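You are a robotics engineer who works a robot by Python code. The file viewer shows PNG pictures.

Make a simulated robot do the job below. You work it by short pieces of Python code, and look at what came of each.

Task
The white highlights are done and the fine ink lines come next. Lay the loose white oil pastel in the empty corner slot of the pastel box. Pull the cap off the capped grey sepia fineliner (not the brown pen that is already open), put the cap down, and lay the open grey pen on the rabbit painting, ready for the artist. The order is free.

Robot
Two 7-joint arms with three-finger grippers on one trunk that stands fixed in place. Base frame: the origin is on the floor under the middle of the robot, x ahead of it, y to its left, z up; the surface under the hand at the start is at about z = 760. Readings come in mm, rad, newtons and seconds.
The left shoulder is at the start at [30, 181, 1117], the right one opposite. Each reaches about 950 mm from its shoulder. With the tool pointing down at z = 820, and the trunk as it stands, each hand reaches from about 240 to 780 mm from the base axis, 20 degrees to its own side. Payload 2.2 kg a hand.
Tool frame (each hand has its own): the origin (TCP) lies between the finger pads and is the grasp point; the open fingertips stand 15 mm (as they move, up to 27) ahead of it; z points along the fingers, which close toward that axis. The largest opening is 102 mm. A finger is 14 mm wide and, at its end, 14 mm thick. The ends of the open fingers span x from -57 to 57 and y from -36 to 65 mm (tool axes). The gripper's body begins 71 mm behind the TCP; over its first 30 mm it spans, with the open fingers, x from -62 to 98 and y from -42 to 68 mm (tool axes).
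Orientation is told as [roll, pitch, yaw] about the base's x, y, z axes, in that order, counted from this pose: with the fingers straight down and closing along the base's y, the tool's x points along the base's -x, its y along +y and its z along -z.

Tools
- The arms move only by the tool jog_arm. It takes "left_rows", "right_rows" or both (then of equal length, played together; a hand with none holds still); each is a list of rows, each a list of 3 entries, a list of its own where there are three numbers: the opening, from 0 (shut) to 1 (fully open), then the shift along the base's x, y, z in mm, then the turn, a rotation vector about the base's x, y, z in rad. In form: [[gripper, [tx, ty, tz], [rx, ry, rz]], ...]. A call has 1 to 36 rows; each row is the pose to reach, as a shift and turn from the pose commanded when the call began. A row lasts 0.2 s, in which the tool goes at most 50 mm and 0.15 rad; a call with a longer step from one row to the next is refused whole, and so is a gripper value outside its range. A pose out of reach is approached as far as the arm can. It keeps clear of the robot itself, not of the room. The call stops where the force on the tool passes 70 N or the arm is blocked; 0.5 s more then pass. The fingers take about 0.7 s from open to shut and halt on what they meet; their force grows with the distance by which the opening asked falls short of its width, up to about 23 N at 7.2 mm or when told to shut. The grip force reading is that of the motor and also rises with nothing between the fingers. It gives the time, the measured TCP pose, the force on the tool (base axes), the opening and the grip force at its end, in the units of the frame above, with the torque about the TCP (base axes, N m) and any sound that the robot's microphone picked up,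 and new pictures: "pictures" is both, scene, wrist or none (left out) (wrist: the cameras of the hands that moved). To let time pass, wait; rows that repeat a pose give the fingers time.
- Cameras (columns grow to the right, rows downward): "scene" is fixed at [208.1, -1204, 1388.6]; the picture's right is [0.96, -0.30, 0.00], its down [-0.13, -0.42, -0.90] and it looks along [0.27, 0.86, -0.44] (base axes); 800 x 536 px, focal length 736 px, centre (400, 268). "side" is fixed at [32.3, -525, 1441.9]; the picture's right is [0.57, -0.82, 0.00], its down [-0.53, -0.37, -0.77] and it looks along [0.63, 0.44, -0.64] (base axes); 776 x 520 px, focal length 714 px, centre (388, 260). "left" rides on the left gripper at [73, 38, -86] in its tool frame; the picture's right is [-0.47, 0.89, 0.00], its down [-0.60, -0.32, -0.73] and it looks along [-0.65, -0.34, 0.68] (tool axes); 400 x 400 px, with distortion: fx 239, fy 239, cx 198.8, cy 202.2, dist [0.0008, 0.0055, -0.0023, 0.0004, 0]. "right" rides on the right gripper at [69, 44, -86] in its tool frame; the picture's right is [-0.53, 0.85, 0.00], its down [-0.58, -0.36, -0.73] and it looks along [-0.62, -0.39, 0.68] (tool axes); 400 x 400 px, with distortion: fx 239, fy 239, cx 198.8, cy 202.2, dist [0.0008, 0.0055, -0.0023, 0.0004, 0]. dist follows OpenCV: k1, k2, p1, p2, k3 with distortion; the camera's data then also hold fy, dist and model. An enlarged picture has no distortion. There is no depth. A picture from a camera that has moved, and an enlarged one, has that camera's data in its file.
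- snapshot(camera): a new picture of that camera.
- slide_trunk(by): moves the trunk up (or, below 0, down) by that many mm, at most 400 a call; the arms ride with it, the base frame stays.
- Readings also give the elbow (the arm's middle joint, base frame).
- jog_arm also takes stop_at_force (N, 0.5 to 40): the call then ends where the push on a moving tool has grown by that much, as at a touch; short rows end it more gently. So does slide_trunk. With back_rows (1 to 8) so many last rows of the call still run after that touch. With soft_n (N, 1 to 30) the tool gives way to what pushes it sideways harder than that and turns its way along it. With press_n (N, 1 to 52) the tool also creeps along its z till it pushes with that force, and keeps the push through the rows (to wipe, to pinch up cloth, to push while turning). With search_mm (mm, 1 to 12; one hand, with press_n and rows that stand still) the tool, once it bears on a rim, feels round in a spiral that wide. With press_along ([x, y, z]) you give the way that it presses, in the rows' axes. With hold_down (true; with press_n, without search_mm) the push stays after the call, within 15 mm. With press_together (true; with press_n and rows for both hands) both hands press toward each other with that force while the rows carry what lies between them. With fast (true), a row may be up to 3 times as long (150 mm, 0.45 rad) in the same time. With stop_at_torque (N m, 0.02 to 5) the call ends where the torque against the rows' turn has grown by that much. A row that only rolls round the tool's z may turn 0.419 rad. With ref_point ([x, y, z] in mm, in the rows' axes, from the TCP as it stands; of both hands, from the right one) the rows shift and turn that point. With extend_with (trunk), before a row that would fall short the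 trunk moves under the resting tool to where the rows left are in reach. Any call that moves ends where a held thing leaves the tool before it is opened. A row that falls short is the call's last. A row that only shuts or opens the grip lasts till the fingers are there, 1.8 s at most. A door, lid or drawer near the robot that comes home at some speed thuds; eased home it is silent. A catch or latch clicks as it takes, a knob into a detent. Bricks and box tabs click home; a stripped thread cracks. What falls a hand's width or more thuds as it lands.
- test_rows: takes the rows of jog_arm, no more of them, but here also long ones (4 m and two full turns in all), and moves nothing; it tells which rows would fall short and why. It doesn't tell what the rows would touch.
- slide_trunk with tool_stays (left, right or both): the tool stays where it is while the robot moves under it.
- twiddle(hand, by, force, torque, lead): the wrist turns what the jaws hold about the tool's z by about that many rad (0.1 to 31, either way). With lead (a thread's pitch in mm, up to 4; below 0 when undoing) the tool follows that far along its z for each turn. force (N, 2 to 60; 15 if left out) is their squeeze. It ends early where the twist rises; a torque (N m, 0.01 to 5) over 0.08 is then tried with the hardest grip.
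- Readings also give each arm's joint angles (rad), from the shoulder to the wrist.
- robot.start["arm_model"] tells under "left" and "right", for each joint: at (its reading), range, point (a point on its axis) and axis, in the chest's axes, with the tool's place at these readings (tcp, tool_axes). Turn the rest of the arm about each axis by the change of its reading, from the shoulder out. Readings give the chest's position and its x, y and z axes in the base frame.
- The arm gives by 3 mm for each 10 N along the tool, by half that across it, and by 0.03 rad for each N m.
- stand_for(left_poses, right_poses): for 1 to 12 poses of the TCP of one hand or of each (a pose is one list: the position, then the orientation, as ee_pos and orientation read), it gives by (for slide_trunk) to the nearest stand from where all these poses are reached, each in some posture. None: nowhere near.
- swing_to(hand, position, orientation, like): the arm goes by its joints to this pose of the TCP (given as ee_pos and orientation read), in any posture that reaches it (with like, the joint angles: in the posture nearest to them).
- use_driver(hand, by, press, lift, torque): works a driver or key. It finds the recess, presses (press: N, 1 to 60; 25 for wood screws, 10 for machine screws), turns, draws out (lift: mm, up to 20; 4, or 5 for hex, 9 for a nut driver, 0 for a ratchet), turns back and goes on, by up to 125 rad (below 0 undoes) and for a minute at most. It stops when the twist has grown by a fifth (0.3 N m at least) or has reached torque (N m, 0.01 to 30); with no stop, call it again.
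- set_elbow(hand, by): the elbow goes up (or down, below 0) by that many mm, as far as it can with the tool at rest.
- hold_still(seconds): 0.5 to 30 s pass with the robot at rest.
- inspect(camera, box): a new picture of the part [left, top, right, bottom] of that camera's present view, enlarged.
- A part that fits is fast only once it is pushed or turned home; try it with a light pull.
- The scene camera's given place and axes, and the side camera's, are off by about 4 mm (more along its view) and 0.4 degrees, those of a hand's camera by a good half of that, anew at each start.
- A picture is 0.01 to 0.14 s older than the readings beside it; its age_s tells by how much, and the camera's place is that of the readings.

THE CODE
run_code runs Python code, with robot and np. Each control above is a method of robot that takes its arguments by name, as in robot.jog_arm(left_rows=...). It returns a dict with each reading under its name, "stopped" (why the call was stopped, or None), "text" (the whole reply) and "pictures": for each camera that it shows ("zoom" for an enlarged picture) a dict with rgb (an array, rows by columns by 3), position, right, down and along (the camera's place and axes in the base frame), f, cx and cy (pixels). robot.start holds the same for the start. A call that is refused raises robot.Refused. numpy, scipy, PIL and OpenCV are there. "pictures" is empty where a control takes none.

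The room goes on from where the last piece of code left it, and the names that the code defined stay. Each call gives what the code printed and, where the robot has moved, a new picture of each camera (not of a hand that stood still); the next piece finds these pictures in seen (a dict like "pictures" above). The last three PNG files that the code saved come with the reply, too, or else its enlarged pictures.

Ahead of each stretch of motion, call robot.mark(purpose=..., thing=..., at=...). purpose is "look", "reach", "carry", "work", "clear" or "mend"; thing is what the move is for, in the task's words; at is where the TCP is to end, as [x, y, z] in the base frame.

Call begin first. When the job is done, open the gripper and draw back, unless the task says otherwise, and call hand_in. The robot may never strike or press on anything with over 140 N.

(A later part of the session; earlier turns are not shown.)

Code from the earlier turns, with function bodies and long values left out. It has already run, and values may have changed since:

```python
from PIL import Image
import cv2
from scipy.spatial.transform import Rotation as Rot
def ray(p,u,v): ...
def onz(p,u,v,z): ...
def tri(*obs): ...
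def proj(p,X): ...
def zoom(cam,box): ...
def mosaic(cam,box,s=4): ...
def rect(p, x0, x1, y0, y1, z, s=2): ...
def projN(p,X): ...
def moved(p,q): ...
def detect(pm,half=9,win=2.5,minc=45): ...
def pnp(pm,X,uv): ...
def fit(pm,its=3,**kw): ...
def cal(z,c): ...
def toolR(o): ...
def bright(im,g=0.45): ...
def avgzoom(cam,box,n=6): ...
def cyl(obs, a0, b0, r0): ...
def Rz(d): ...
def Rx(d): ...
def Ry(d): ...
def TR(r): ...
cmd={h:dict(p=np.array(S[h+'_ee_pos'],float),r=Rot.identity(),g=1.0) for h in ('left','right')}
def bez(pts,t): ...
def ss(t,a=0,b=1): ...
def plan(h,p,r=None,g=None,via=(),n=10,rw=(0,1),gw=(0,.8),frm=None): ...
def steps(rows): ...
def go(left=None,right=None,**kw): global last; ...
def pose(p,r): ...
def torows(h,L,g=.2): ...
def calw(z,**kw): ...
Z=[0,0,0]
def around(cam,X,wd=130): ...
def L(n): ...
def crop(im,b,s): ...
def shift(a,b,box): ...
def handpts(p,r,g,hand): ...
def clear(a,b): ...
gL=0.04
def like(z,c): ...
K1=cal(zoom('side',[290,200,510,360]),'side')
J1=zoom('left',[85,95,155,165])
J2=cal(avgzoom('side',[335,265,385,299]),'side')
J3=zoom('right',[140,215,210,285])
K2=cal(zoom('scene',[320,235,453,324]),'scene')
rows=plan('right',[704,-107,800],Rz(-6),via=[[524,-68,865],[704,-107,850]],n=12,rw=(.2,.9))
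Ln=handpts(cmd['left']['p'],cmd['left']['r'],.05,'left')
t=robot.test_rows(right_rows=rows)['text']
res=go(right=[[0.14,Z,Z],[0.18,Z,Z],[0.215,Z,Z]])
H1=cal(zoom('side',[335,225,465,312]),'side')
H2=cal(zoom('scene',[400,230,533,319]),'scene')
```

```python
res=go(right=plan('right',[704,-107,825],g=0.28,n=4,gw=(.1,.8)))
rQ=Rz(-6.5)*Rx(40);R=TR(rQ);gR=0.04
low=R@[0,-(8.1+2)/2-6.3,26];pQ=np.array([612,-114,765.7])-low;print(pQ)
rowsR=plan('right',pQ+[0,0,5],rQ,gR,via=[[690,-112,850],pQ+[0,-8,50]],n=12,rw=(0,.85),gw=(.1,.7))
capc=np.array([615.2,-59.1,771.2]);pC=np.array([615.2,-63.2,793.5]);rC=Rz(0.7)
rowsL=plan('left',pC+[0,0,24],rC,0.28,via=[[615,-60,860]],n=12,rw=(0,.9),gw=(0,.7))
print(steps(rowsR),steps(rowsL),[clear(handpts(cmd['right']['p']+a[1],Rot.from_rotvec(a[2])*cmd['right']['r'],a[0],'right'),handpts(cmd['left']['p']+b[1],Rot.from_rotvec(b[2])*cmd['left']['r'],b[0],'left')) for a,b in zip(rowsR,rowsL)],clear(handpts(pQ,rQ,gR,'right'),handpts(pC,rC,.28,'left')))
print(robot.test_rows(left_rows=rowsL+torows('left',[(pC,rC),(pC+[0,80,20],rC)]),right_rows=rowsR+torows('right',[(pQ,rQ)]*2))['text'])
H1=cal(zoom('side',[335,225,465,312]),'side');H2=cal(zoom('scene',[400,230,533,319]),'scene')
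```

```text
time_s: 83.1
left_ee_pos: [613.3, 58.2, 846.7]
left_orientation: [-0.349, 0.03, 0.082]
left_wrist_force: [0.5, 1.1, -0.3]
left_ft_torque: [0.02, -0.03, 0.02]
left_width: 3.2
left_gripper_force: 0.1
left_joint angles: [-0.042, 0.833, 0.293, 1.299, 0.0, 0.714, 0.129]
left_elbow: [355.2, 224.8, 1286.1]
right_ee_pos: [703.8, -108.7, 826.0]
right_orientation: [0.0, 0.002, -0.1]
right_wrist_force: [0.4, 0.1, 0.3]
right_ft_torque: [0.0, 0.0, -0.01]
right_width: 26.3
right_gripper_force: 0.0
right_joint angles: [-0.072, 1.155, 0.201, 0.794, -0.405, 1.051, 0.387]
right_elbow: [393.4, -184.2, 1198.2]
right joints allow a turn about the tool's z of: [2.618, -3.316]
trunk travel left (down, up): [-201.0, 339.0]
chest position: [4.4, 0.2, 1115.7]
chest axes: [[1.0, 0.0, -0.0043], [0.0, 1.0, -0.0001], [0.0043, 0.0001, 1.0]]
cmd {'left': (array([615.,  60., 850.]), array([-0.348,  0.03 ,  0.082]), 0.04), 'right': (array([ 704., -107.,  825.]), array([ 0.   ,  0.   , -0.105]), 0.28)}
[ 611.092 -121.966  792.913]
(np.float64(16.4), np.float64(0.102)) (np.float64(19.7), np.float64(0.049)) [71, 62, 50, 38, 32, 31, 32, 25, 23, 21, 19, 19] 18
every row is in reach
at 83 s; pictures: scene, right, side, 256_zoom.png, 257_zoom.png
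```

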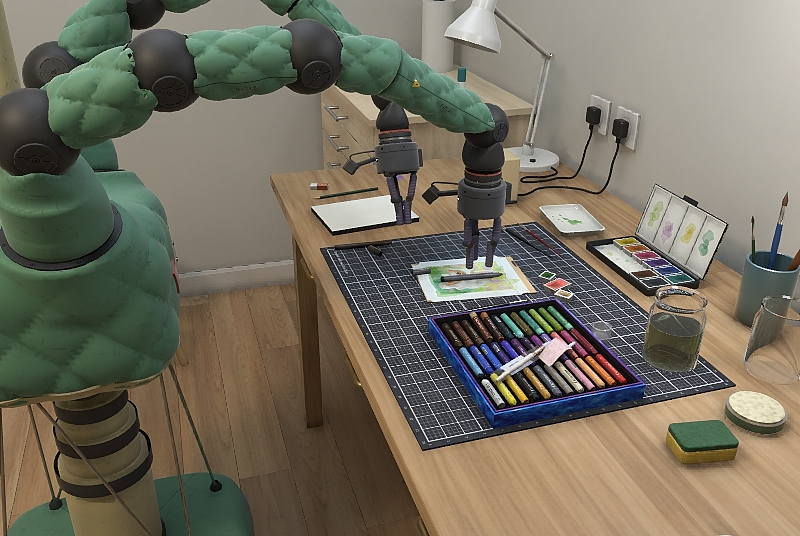

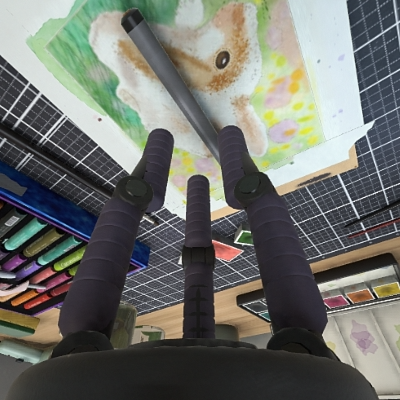

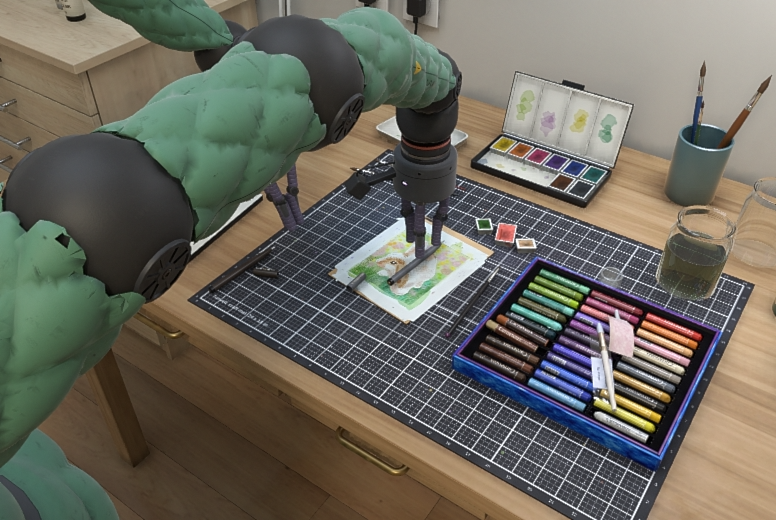

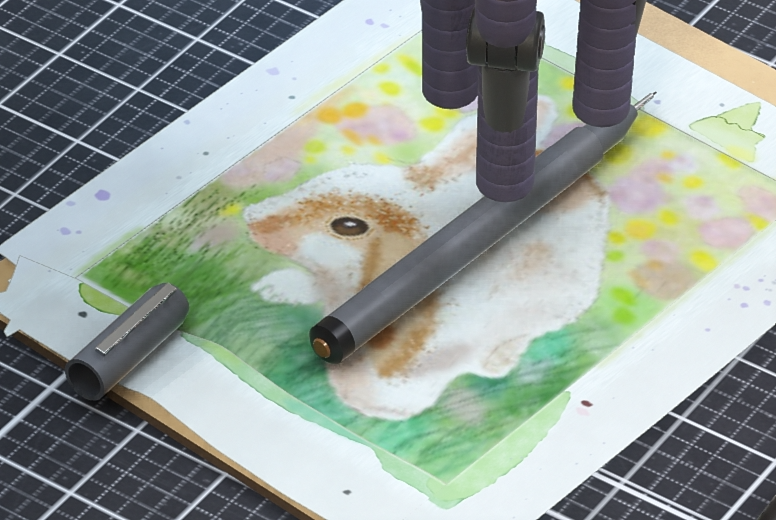

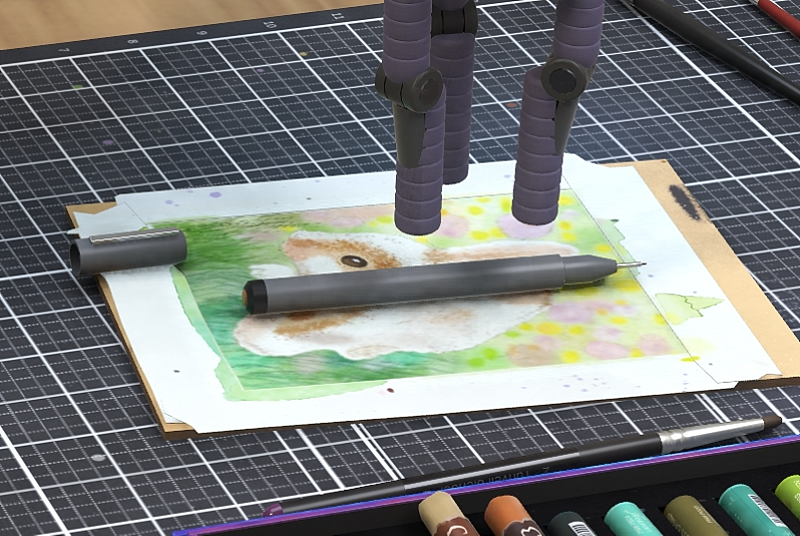

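```python
robot.mark(purpose='mend',thing="the fineliner's cap, caught on the painting's tape",at=pC.round().tolist())
rowsL=plan('left',pC+[0,1,24],rC,0.28,via=[[615,-55,860]],n=11,rw=(0,.95),gw=(0,.7))
rowsL=[[gL,Z,Z]]+rowsL
res=go(left=rowsL,right=rowsR)
H1=cal(zoom('side',[300,235,430,322]),'side');H2=cal(zoom('scene',[365,230,498,319]),'scene');H3=zoom('left',[100,70,280,250])
```

```text
time_s: 86.6
left_ee_pos: [614.8, -64.9, 814.3]
left_orientation: [0.003, 0.002, 0.018]
left_wrist_force: [0.2, -0.6, 0.2]
left_ft_torque: [0.0, 0.01, -0.02]
left_width: 26.0
left_gripper_force: 0.0
left_joint angles: [-0.342, 1.108, 0.262, 1.049, -0.431, 0.89, 0.661]
left_elbow: [368.1, 93.8, 1237.4]
right_ee_pos: [611.6, -123.3, 798.3]
right_orientation: [0.697, 0.0, -0.111]
right_wrist_force: [-0.5, -0.3, -0.4]
right_ft_torque: [-0.02, 0.01, 0.0]
right_width: 2.0
right_gripper_force: 0.0
right_joint angles: [0.227, 0.834, 0.447, 1.178, 0.525, 0.757, -0.531]
right_elbow: [349.8, -300.8, 1226.9]
left joints allow a turn about the tool's z of: [3.665, -2.269]
right joints allow a turn about the tool's z of: [3.491, -2.443]
trunk travel left (down, up): [-201.0, 339.0]
chest position: [4.9, -1.7, 1116.2]
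chest axes: [[1.0, 0.0, -0.0041], [0.0, 1.0, 0.0011], [0.0041, -0.0011, 1.0]]
cmd {'left': (array([615.2, -62.2, 817.5]), array([0.   , 0.   , 0.012]), 0.28), 'right': (array([ 611.092, -121.966,  797.913]), array([ 0.698,  0.   , -0.113]), 0.04000000000000001)}
at 87 s; pictures: scene, right, left, side, 260_zoom.png, 261_zoom.png, 262_zoom.png
```

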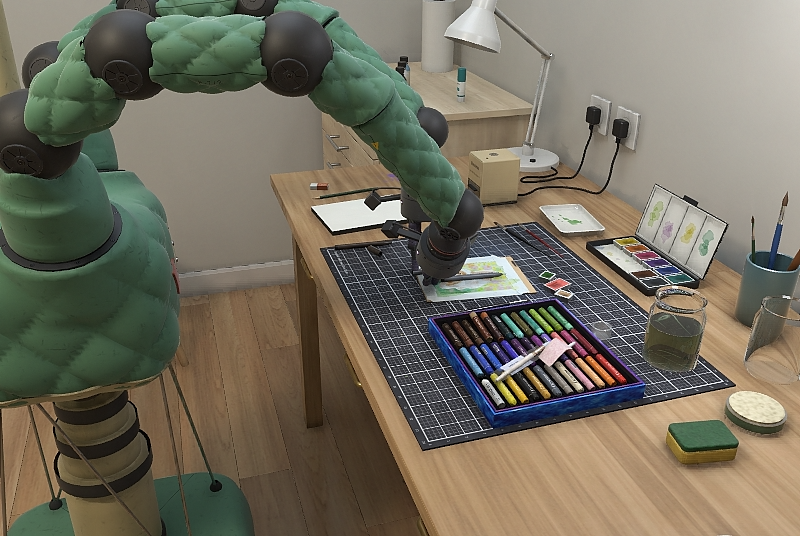

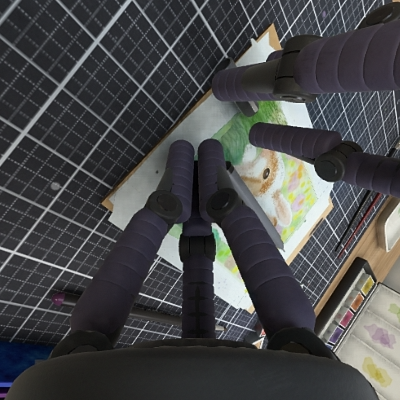

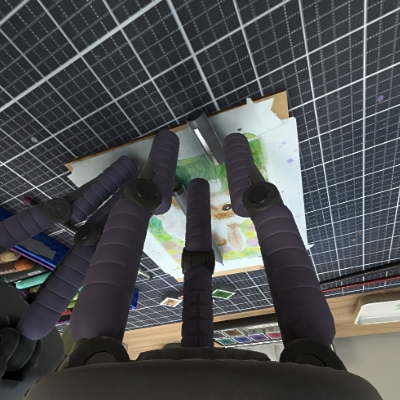

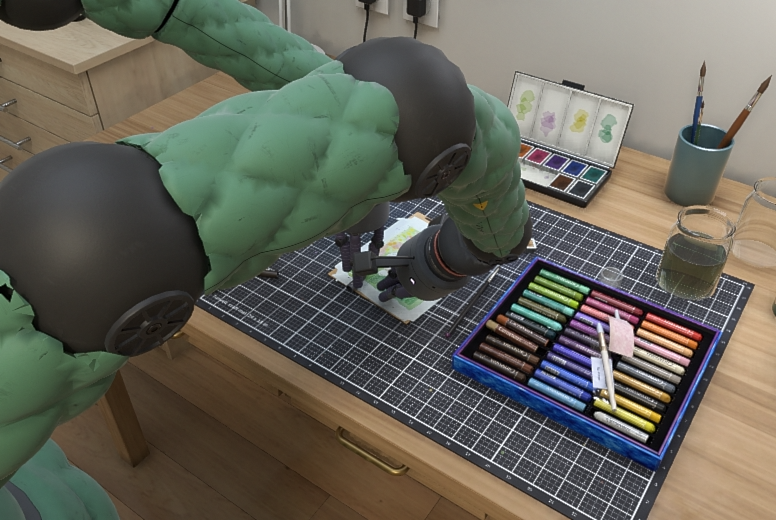

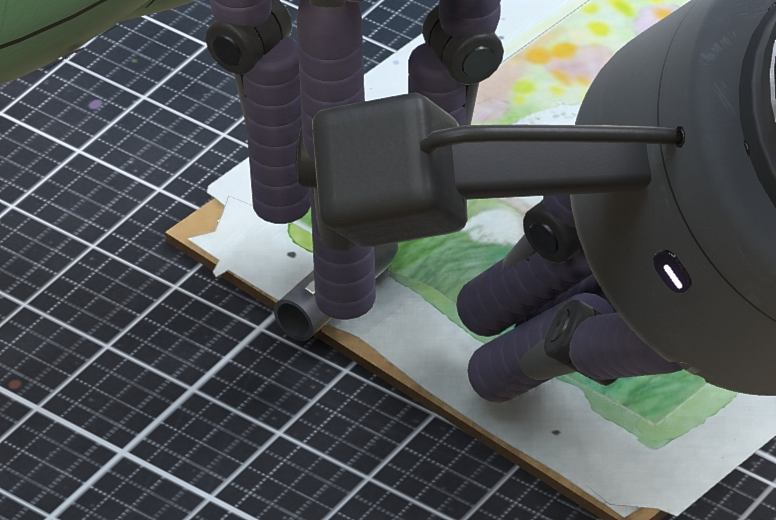

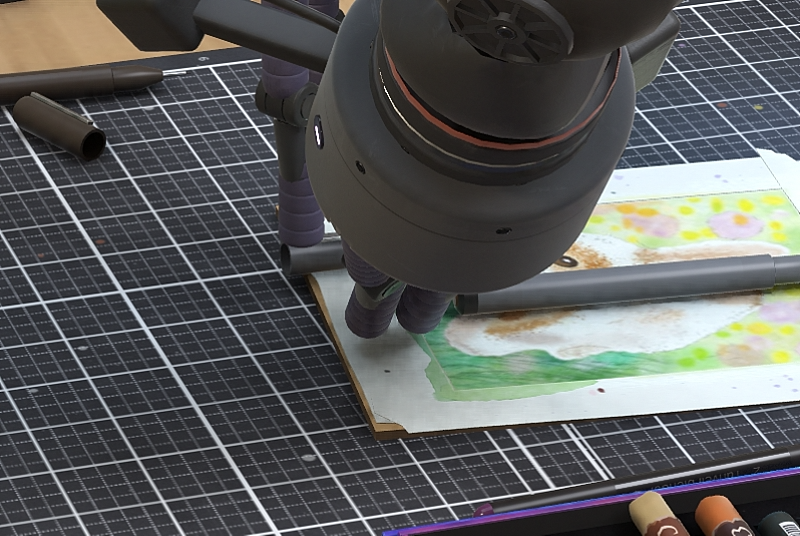

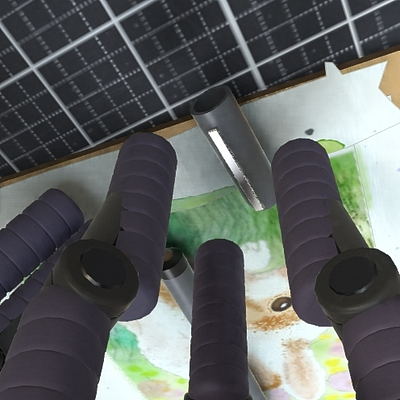

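```python
lw=calw(zoom('left',[0,0,400,400]),win=4.5,minc=20);h3=like(H3,lw)
fa=tri((H1,345,299),(H2,301,237),(h3,148,151));fc=tri((H1,281,203),(h3,301,158));print(fa,fc)
fb=onz(h3,219,253,(fa[0][2]+fc[0][2])/2);print(fb)
Rl=toolR(res['left_orientation']);pl=np.array(res['left_ee_pos'])
for t in (330,90,210): print(pl+Rl@[21.1*np.cos(np.radians(t)),21.1*np.sin(np.radians(t)),27.3])
print('mouth',tri((H1,294,320),(H2,286,259),(h3,210,101)),'clip',tri((H1,310,292),(h3,213,131)),'clip far',onz(h3,258,209,778.1))
```

```text
n 32 err 0.04 true-minus-given [ 1.05  0.89 -2.17]
(array([596.7, -74.5, 786.7]), array([0.5, 0.3, 0.8])) (array([614.5, -42.3, 786.9]), array([0.6, 0.6]))
[632.927 -73.81  786.8  ]
[596.664 -75.696 787.005]
[614.364 -43.723 787.063]
[633.204 -75.038 786.932]
mouth (array([597.8, -58.7, 771.7]), array([0. , 0.2, 0.2])) clip (array([602.5, -60.2, 777.8]), array([0.2, 0.2])) clip far [629.953 -59.95  778.1  ]
at 87 s; pictures: 264_zoom.png
```

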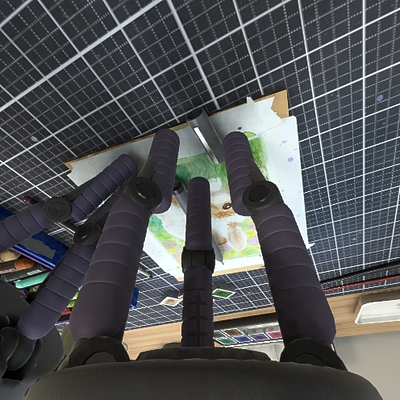

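```python
res=go(right=[[gR,Z,Z]]*5,press_n=7,press_along=[0,0,-1],hold_down=True)
cmd['right']['p']=np.array(res['right_ee_pos'])-[0,0,1.5]
res=go(left=plan('left',cmd['left']['p']+[0.5,0.8,-19.7],n=6),stop_at_force=3)
H1=cal(zoom('side',[300,235,430,322]),'side');H2=zoom('right',[150,30,310,190]);H3=zoom('left',[100,70,280,250])
```

```text
time_s: 87.8
left_ee_pos: [614.5, -64.8, 814.6]
left_orientation: [0.003, 0.0, 0.018]
left_wrist_force: [0.2, -0.7, 0.0]
left_mean force: [0.17, 0.01, -0.13]
left_ft_torque: [-0.03, -0.02, -0.01]
left_width: 26.0
left_gripper_force: 0.0
left_joint angles: [-0.342, 1.11, 0.26, 1.047, -0.431, 0.892, 0.661]
left_elbow: [368.1, 93.8, 1237.4]
right_ee_pos: [612.8, -123.1, 791.8]
right_orientation: [0.701, -0.003, -0.11]
right_wrist_force: [-0.4, 2.1, 9.2]
right_mean force: [-0.14, 0.62, 3.3]
right_still pressing with: 7
right_ft_torque: [0.11, 0.01, 0.03]
right_width: 1.5
right_gripper_force: 0.1
right_joint angles: [0.232, 0.85, 0.447, 1.164, 0.531, 0.759, -0.541]
right_elbow: [351.2, -298.6, 1222.1]
right joints allow a turn about the tool's z of: [3.491, -2.443]
trunk travel left (down, up): [-201.0, 339.0]
chest position: [4.0, -1.6, 1116.2]
chest axes: [[1.0, 0.0001, -0.0034], [-0.0001, 1.0, 0.0009], [0.0034, -0.0009, 1.0]]
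cmd {'left': (array([615.2, -62.2, 817.5]), array([0.   , 0.   , 0.012]), 0.28), 'right': (array([ 611.092, -121.966,  797.913]), array([ 0.698,  0.   , -0.113]), 0.04)}
time_s: 89.5
left_ee_pos: [614.2, -62.7, 795.4]
left_orientation: [0.005, 0.002, 0.018]
left_wrist_force: [0.7, 0.7, -0.3]
left_ft_torque: [0.0, 0.0, 0.01]
left_width: 26.0
left_gripper_force: 0.1
left_joint angles: [-0.33, 1.14, 0.267, 1.031, -0.442, 0.869, 0.663]
left_elbow: [372.6, 95.6, 1223.1]
right_ee_pos: [613.2, -123.5, 791.8]
right_orientation: [0.703, -0.005, -0.112]
right_wrist_force: [0.3, 1.5, 5.6]
right_still pressing with: 7
right_ft_torque: [0.1, -0.08, 0.0]
right_width: 1.5
right_gripper_force: 0.1
right_joint angles: [0.232, 0.848, 0.447, 1.166, 0.531, 0.757, -0.543]
right_elbow: [353.5, -299.4, 1223.4]
left joints allow a turn about the tool's z of: [3.665, -2.269]
trunk travel left (down, up): [-201.0, 339.0]
chest position: [4.4, -1.7, 1116.1]
chest axes: [[1.0, 0.0, -0.0037], [0.0, 1.0, 0.001], [0.0037, -0.001, 1.0]]
cmd {'left': (array([615.7, -61.4, 797.8]), array([0.   , 0.   , 0.012]), 0.28), 'right': (array([ 612.8, -123.1,  790.3]), array([ 0.698,  0.   , -0.113]), 0.04)}
at 90 s; pictures: scene, right, left, side, 267_zoom.png, 268_zoom.png, 269_zoom.png
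```

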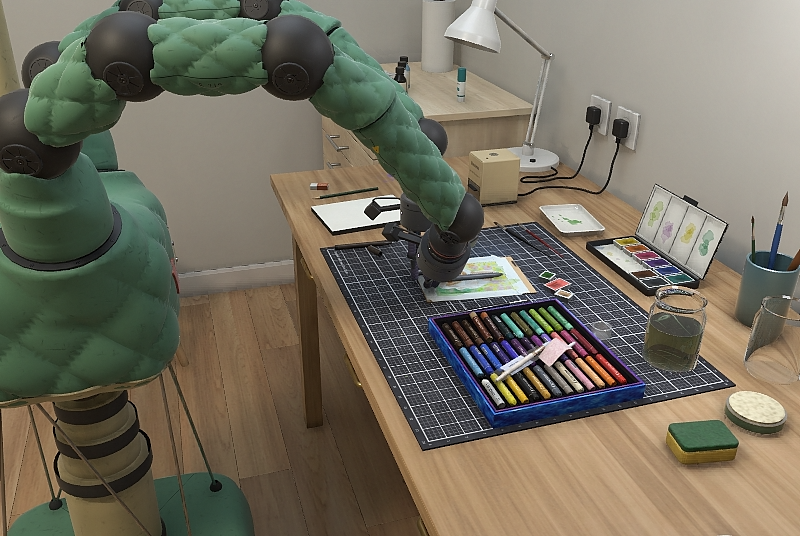

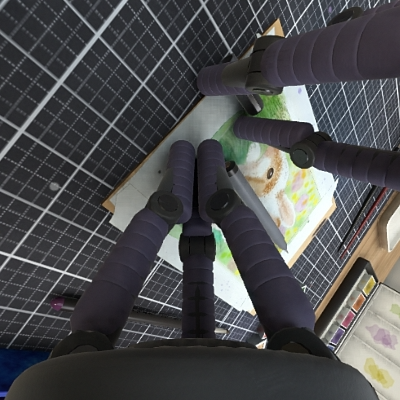

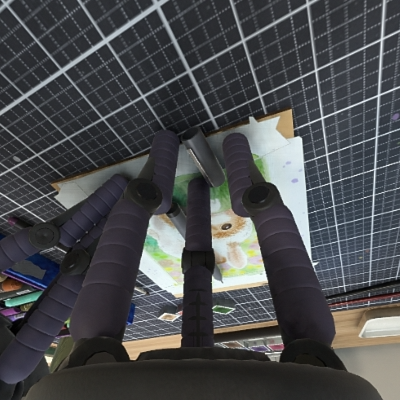

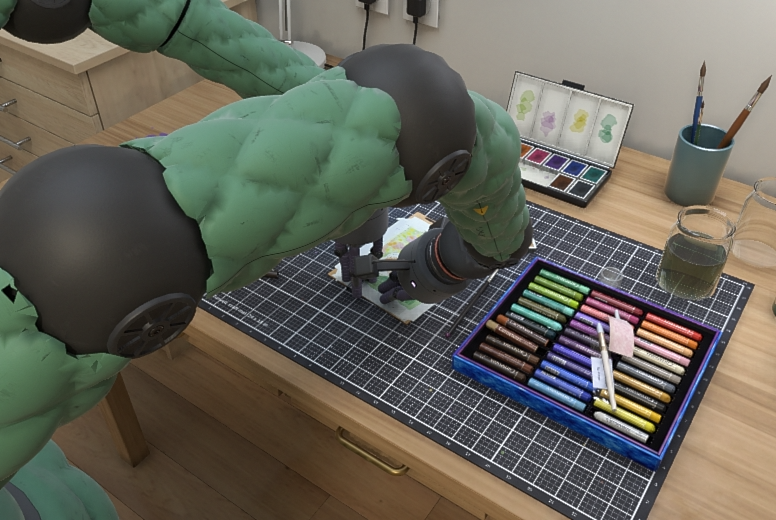

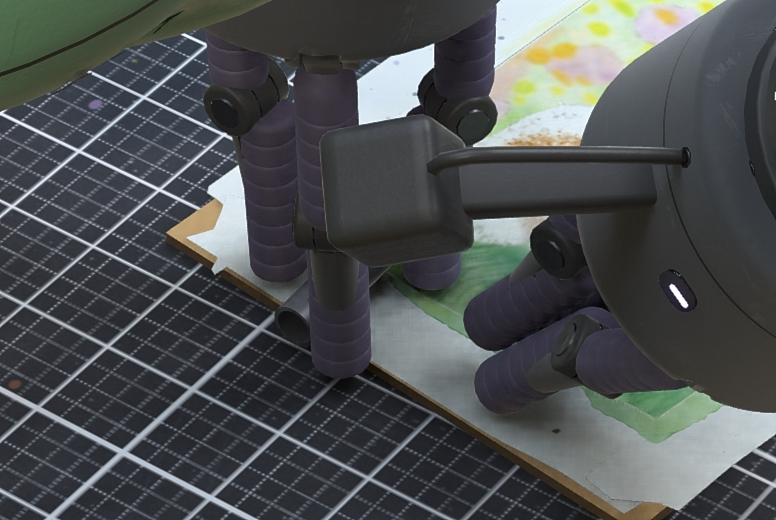

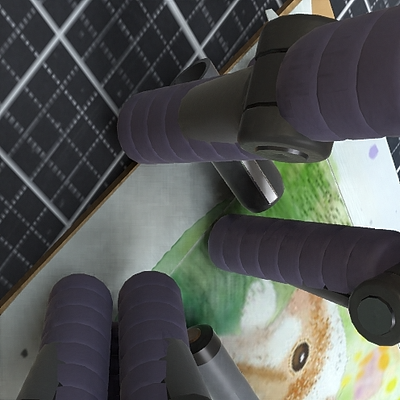

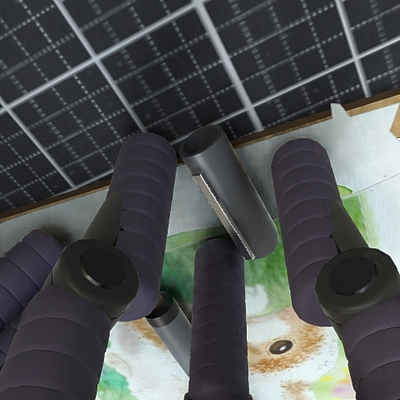

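```python
res=go(left=[[0.23,[0.3,0,-.6],Z],[0.19,[0.5,0,-1.2],Z],[0.135,[0.5,0,-1.2],Z]])
H1=cal(zoom('side',[300,235,430,322]),'side');H2=zoom('right',[150,30,310,190]);H3=zoom('left',[100,70,280,250])
```

```text
time_s: 94.7
left_ee_pos: [617.1, -62.8, 793.7]
left_orientation: [0.009, -0.005, 0.019]
left_wrist_force: [1.5, 0.6, 2.5]
left_ft_torque: [0.01, 0.01, 0.12]
left_width: 16.3
left_gripper_force: 13.1
left_joint angles: [-0.33, 1.145, 0.267, 1.026, -0.454, 0.869, 0.672]
left_elbow: [374.5, 97.6, 1224.2]
right_ee_pos: [612.4, -123.2, 791.8]
right_orientation: [0.702, 0.0, -0.108]
right_wrist_force: [-2.2, 1.1, 5.9]
right_still pressing with: 7
right_ft_torque: [0.11, 0.03, 0.09]
right_width: 1.5
right_gripper_force: 0.0
right_joint angles: [0.232, 0.85, 0.445, 1.166, 0.527, 0.761, -0.536]
right_elbow: [353.5, -299.4, 1223.4]
left joints allow a turn about the tool's z of: [3.665, -2.269]
trunk travel left (down, up): [-201.0, 339.0]
chest position: [4.2, -1.7, 1116.1]
chest axes: [[1.0, 0.0, -0.0036], [0.0, 1.0, 0.001], [0.0036, -0.001, 1.0]]
cmd {'left': (array([616.2, -61.4, 796.6]), array([0.   , 0.   , 0.012]), 0.135), 'right': (array([ 612.8, -123.1,  790.3]), array([ 0.698,  0.   , -0.113]), 0.04)}
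at 95 s; pictures: scene, left, side, 272_zoom.png, 273_zoom.png, 274_zoom.png
```

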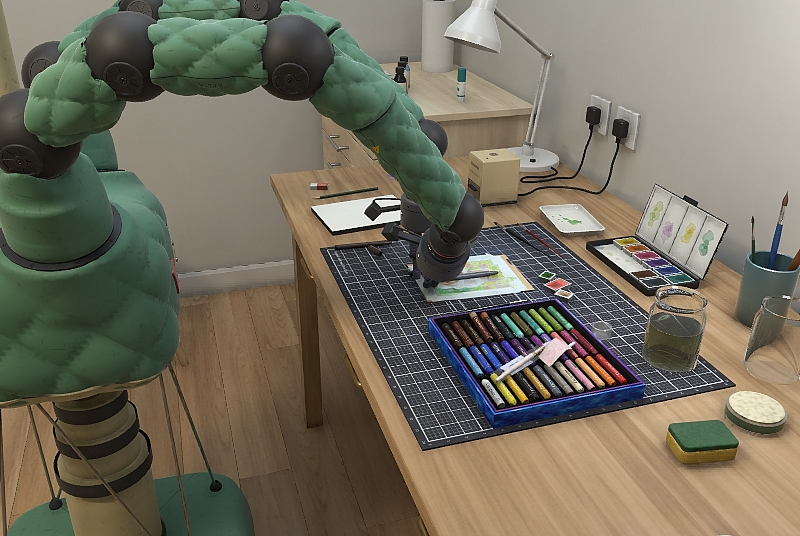

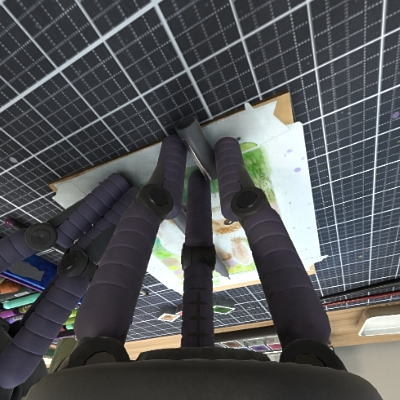

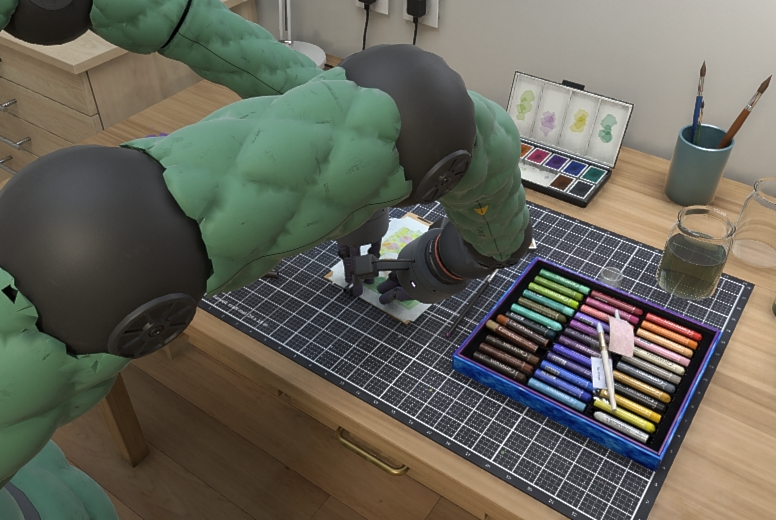

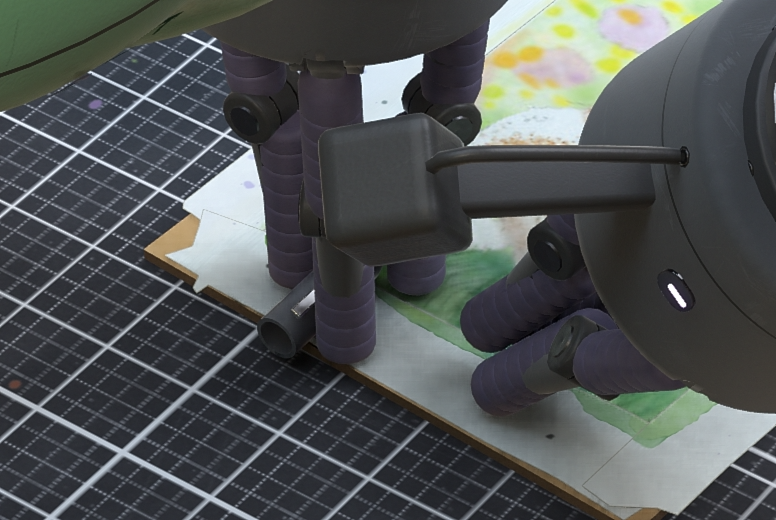

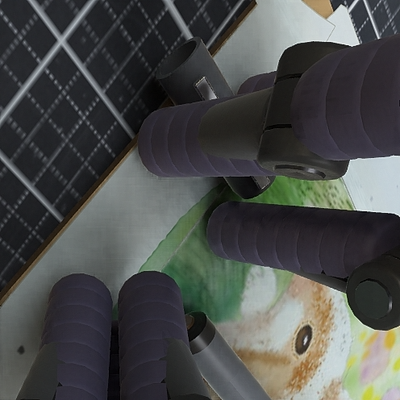

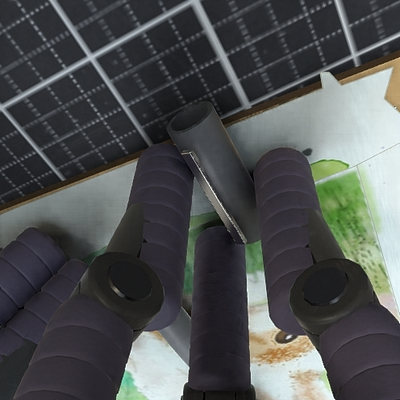

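```python
lw=calw(zoom('left',[0,0,400,400]),win=4.5,minc=20);h3=like(H3,lw)
rw_=calw(zoom('right',[0,0,400,400]),win=4.5,minc=20);h2=like(H2,rw_)
print('mouth',tri((H1,277,338),(h3,190,117),(h2,178,57)),'clip near',tri((H1,295,311),(h3,186,152),(h2,200,81)),'clip far',tri((h3,242,242),(h2,266,179)))
print('fingers',tri((H1,345,342),(h3,166,160)),tri((H1,417,276),(h3,219,241)),tri((H1,296,270),(h3,282,165)))
J=zoom('left',[165,110,245,190]);J2=zoom('right',[200,50,280,130])
Image.fromarray(np.hstack([cv2.resize(bright(j['rgb'],.55),None,fx=2,fy=2,interpolation=cv2.INTER_CUBIC) for j in (J,J2)])).save('cmp.png')
```

```text
n 23 err 0.04 true-minus-given [ 0.694  1.389 -3.737]
n 28 err 0.07 true-minus-given [2.75  0.469 0.322]
mouth (array([591.9, -57.8, 770. ]), array([0.3, 0.1, 0.3])) clip near (array([595.8, -60.6, 776.7]), array([0.2, 0.3, 0.1])) clip far (array([623.3, -60.2, 778.1]), array([0.1, 0.1]))
fingers (array([601.6, -69.7, 766.7]), array([0.9, 0.9])) (array([630.3, -69.9, 766.6]), array([0.4, 0.4])) (array([615.4, -45.1, 766.6]), array([0.6, 0.6]))
at 95 s; pictures: cmp.png
```

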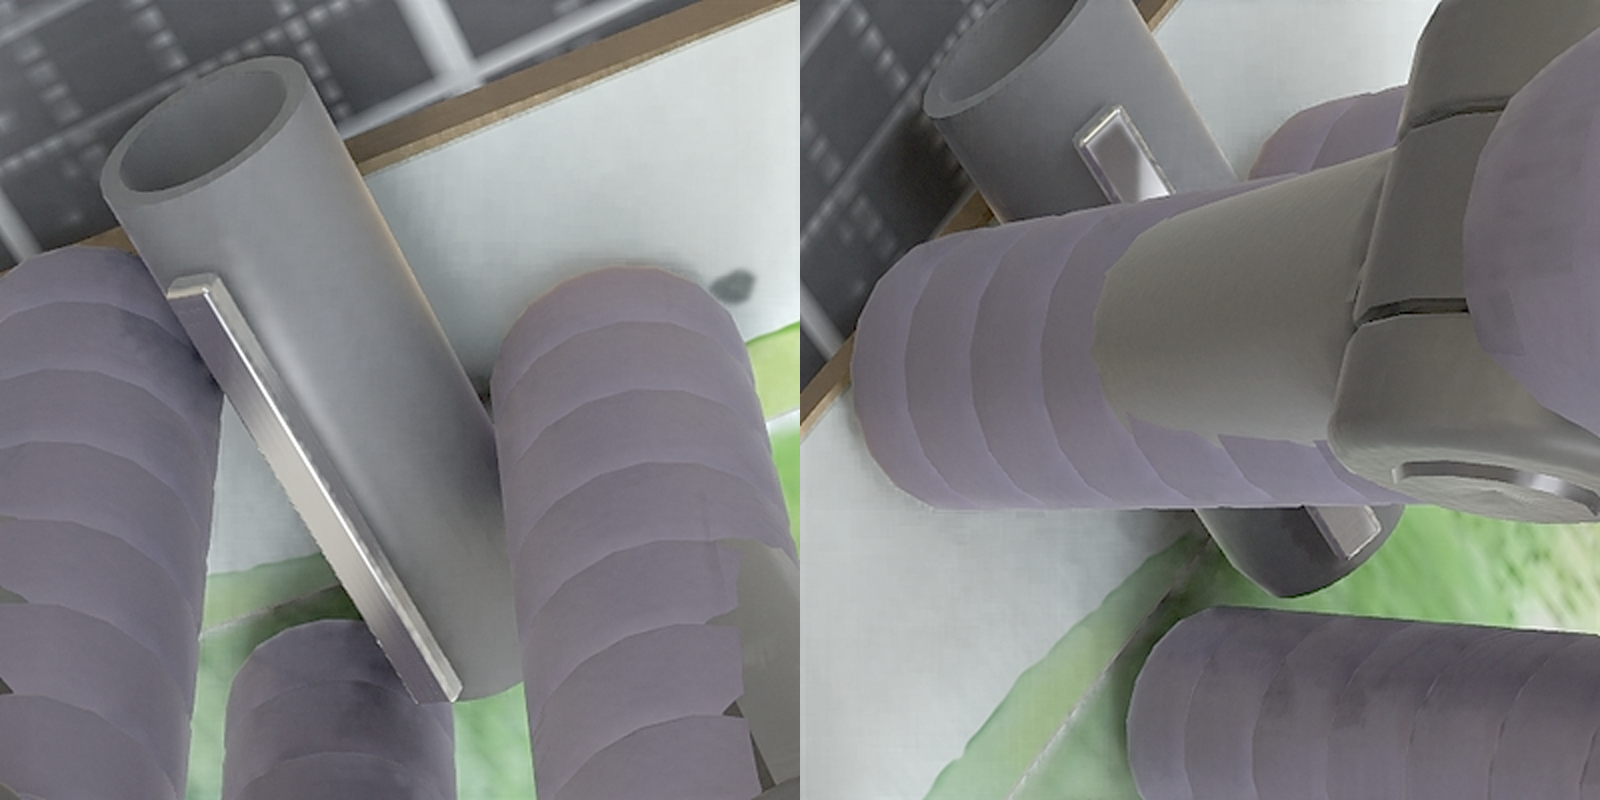

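```python
res=go(left=[[0.20,[0,0,.8],Z],[0.225,[0,0,1.6],Z],[0.225,[-2.5,0,1.6],Z],[0.225,[-5,0,1.6],Z]])
H1=cal(zoom('side',[300,235,430,322]),'side');H2=zoom('right',[150,30,310,190]);H3=zoom('left',[100,70,280,250])
```

```text
time_s: 97.2
left_ee_pos: [610.5, -63.5, 795.9]
left_orientation: [0.005, 0.003, 0.018]
left_wrist_force: [0.2, -0.5, -0.2]
left_ft_torque: [-0.01, -0.02, -0.03]
left_width: 22.1
left_gripper_force: 0.2
left_joint angles: [-0.333, 1.129, 0.276, 1.044, -0.447, 0.862, 0.672]
left_elbow: [368.6, 96.5, 1224.4]
right_ee_pos: [612.5, -123.1, 791.8]
right_orientation: [0.702, 0.0, -0.108]
right_wrist_force: [-1.9, 0.1, 6.7]
right_still pressing with: 7
right_ft_torque: [0.06, 0.06, 0.02]
right_width: 1.5
right_gripper_force: 0.0
right_joint angles: [0.23, 0.85, 0.445, 1.164, 0.527, 0.761, -0.536]
right_elbow: [349.4, -303.5, 1221.1]
left joints allow a turn about the tool's z of: [3.665, -2.269]
trunk travel left (down, up): [-201.0, 339.0]
chest position: [4.0, -1.7, 1116.1]
chest axes: [[1.0, 0.0, -0.0034], [0.0, 1.0, 0.001], [0.0034, -0.001, 1.0]]
cmd {'left': (array([611.2, -61.4, 798.2]), array([0.   , 0.   , 0.012]), 0.225), 'right': (array([ 612.8, -123.1,  790.3]), array([ 0.698,  0.   , -0.113]), 0.04)}
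at 97 s; pictures: scene, left, side, 281_zoom.png, 282_zoom.png, 283_zoom.png
```

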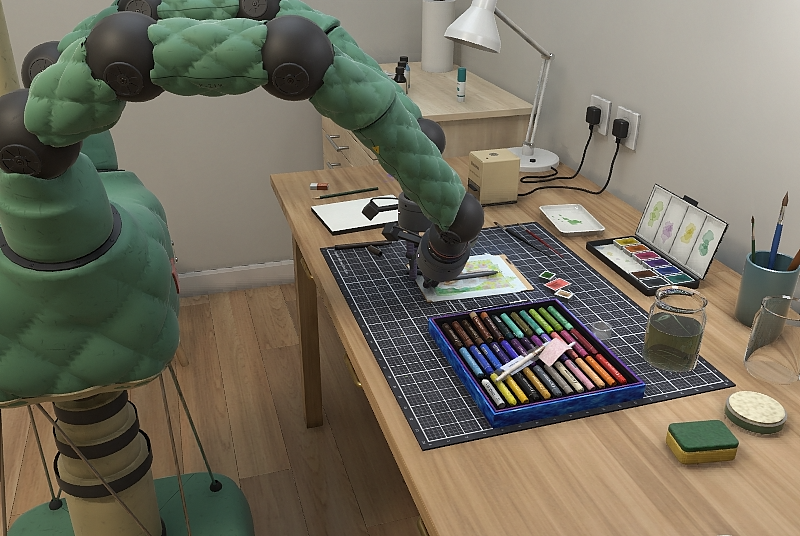

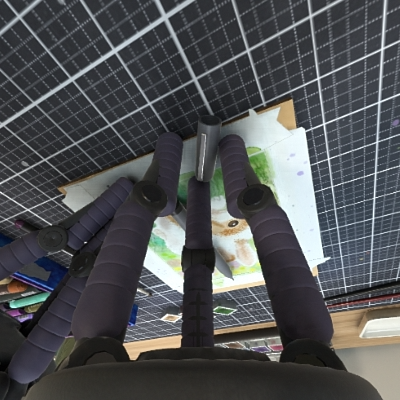

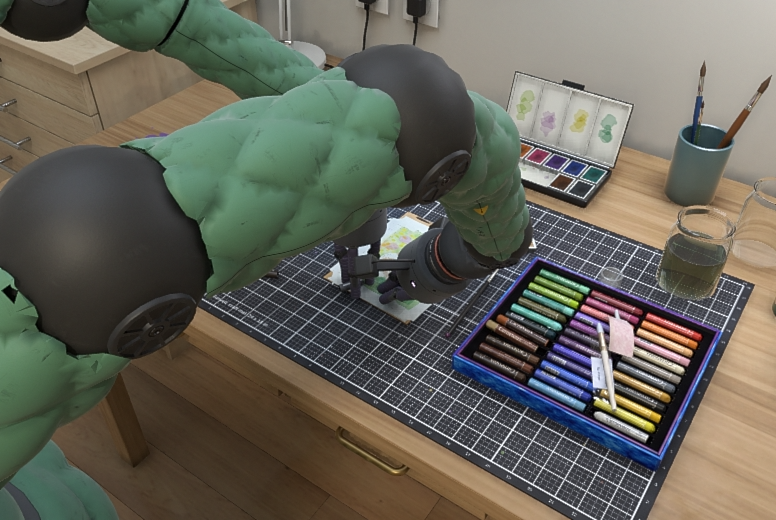

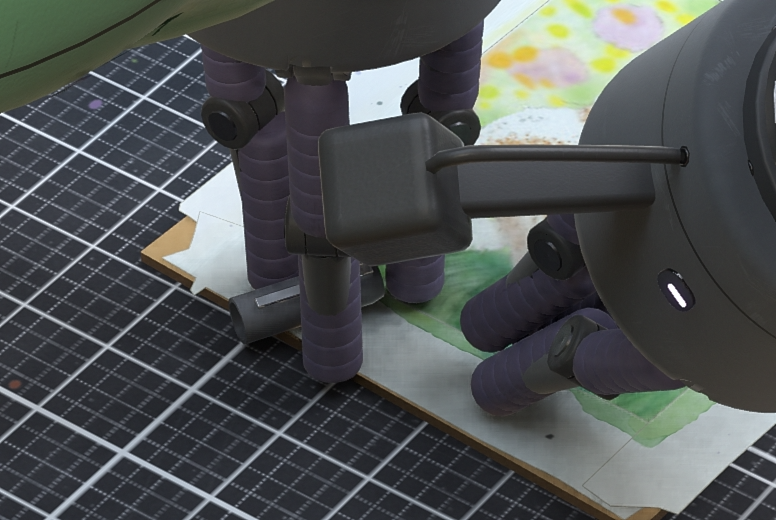

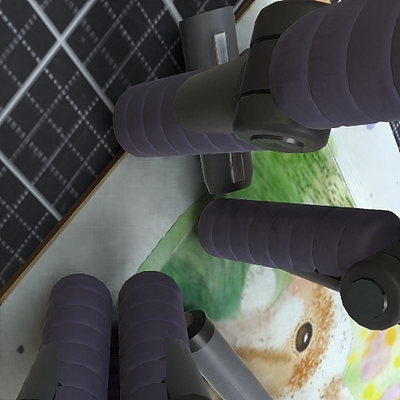

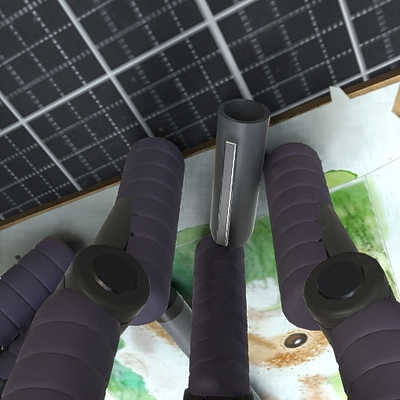

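```python
lw=calw(zoom('left',[0,0,400,400]),win=4.5,minc=20);h3=like(H3,lw)
rw_=calw(zoom('right',[0,0,400,400]),win=4.5,minc=20);h2=like(H2,rw_)
print('mouth',tri((H1,238,321),(h3,244,110)),'clip near',tri((H1,256,302),(h3,231,143),(h2,219,34)),'clip far',tri((h3,223,245),(h2,238,180)))
print('fingers',tri((H1,333,361),(h3,155,155)),tri((H1,415,284),(h3,220,248)),tri((H1,277,274),(h3,294,161)))
J=zoom('left',[165,110,245,190]);J2=zoom('right',[195,25,285,115]);J3=cal(zoom('side',[300,235,430,322]),'side')
Image.fromarray(np.hstack([cv2.resize(bright(j['rgb'],.55),None,fx=2,fy=2,interpolation=cv2.INTER_CUBIC) for j in (J,J2)])).save('cmp.png');Image.fromarray(J3['rgb']).save('k1.png')
```

```text
n 26 err 0.05 true-minus-given [ 1.831  1.558 -2.812]
n 30 err 0.05 true-minus-given [2.752 0.446 0.31 ]
mouth (array([590.8, -47.5, 770.6]), array([0.1, 0.1])) clip near (array([592.9, -51.8, 777.4]), array([0.1, 0.1, 0. ])) clip far (array([617.6, -66.2, 778. ]), array([0.4, 0.4]))
fingers (array([593.8, -72.2, 768.1]), array([0.8, 0.8])) (array([627.3, -71.7, 767.5]), array([0.2, 0.2])) (array([610.6, -43. , 767.6]), array([0.8, 0.8]))
at 97 s; pictures: cmp.png, k1.png
```

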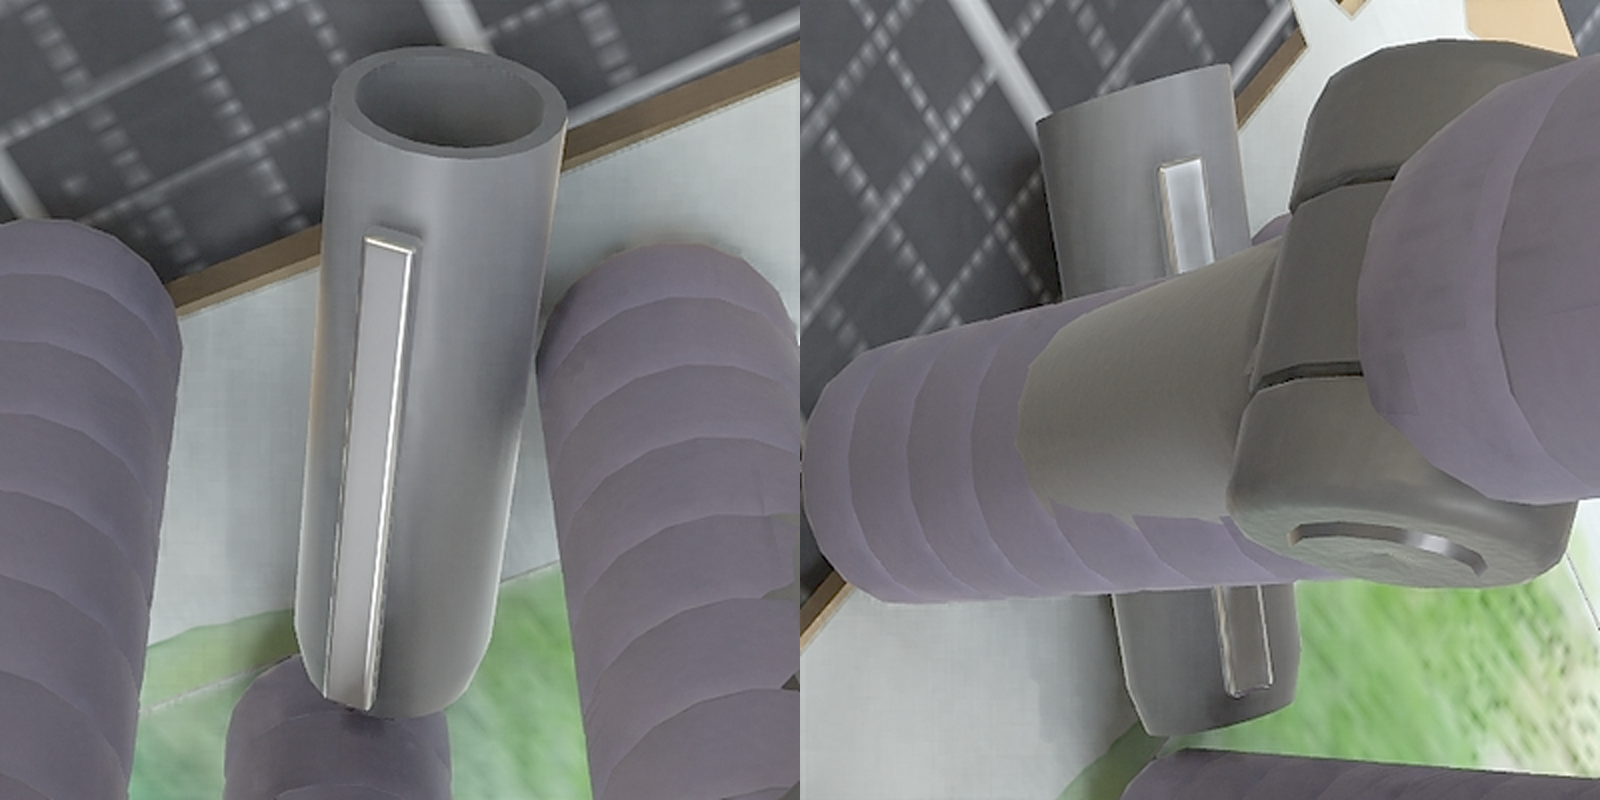

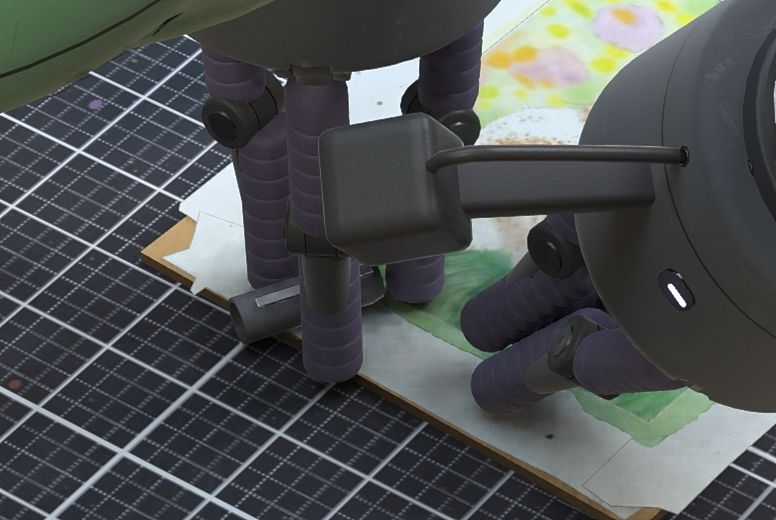

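```python
res=go(left=[[0.225,[2.5,0,0],Z],[0.225,[4.8,0,-.3],Z],[0.19,[5.2,0,-.7],Z],[0.15,[5.2,0,-.8],Z],[0.10,[5.2,0,-.8],Z]])
H1=cal(zoom('side',[300,235,430,322]),'side');H2=zoom('right',[150,30,310,190]);H3=zoom('left',[100,70,280,250])
```

```text
time_s: 99.2
left_ee_pos: [614.4, -63.9, 795.5]
left_orientation: [0.008, 0.002, 0.018]
left_wrist_force: [-0.3, 0.2, 1.0]
left_ft_torque: [-0.01, 0.05, -0.03]
left_width: 11.7
left_gripper_force: 11.8
left_joint angles: [-0.33, 1.148, 0.264, 1.019, -0.443, 0.878, 0.661]
left_elbow: [371.9, 94.8, 1221.6]
right_ee_pos: [612.7, -123.2, 791.8]
right_orientation: [0.702, -0.002, -0.108]
right_wrist_force: [-1.8, 0.5, 6.3]
right_still pressing with: 7
right_ft_torque: [0.04, 0.05, 0.0]
right_width: 1.5
right_gripper_force: 0.0
right_joint angles: [0.232, 0.85, 0.445, 1.164, 0.527, 0.761, -0.536]
right_elbow: [349.4, -303.5, 1221.1]
left joints allow a turn about the tool's z of: [3.665, -2.269]
trunk travel left (down, up): [-201.0, 339.0]
chest position: [4.0, -1.7, 1116.1]
chest axes: [[1.0, 0.0, -0.0034], [0.0, 1.0, 0.001], [0.0034, -0.001, 1.0]]
cmd {'left': (array([616.4, -61.4, 797.4]), array([0.   , 0.   , 0.012]), 0.1), 'right': (array([ 612.8, -123.1,  790.3]), array([ 0.698,  0.   , -0.113]), 0.04)}
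at 99 s; pictures: scene, left, side, 291_zoom.png, 292_zoom.png, 293_zoom.png
```

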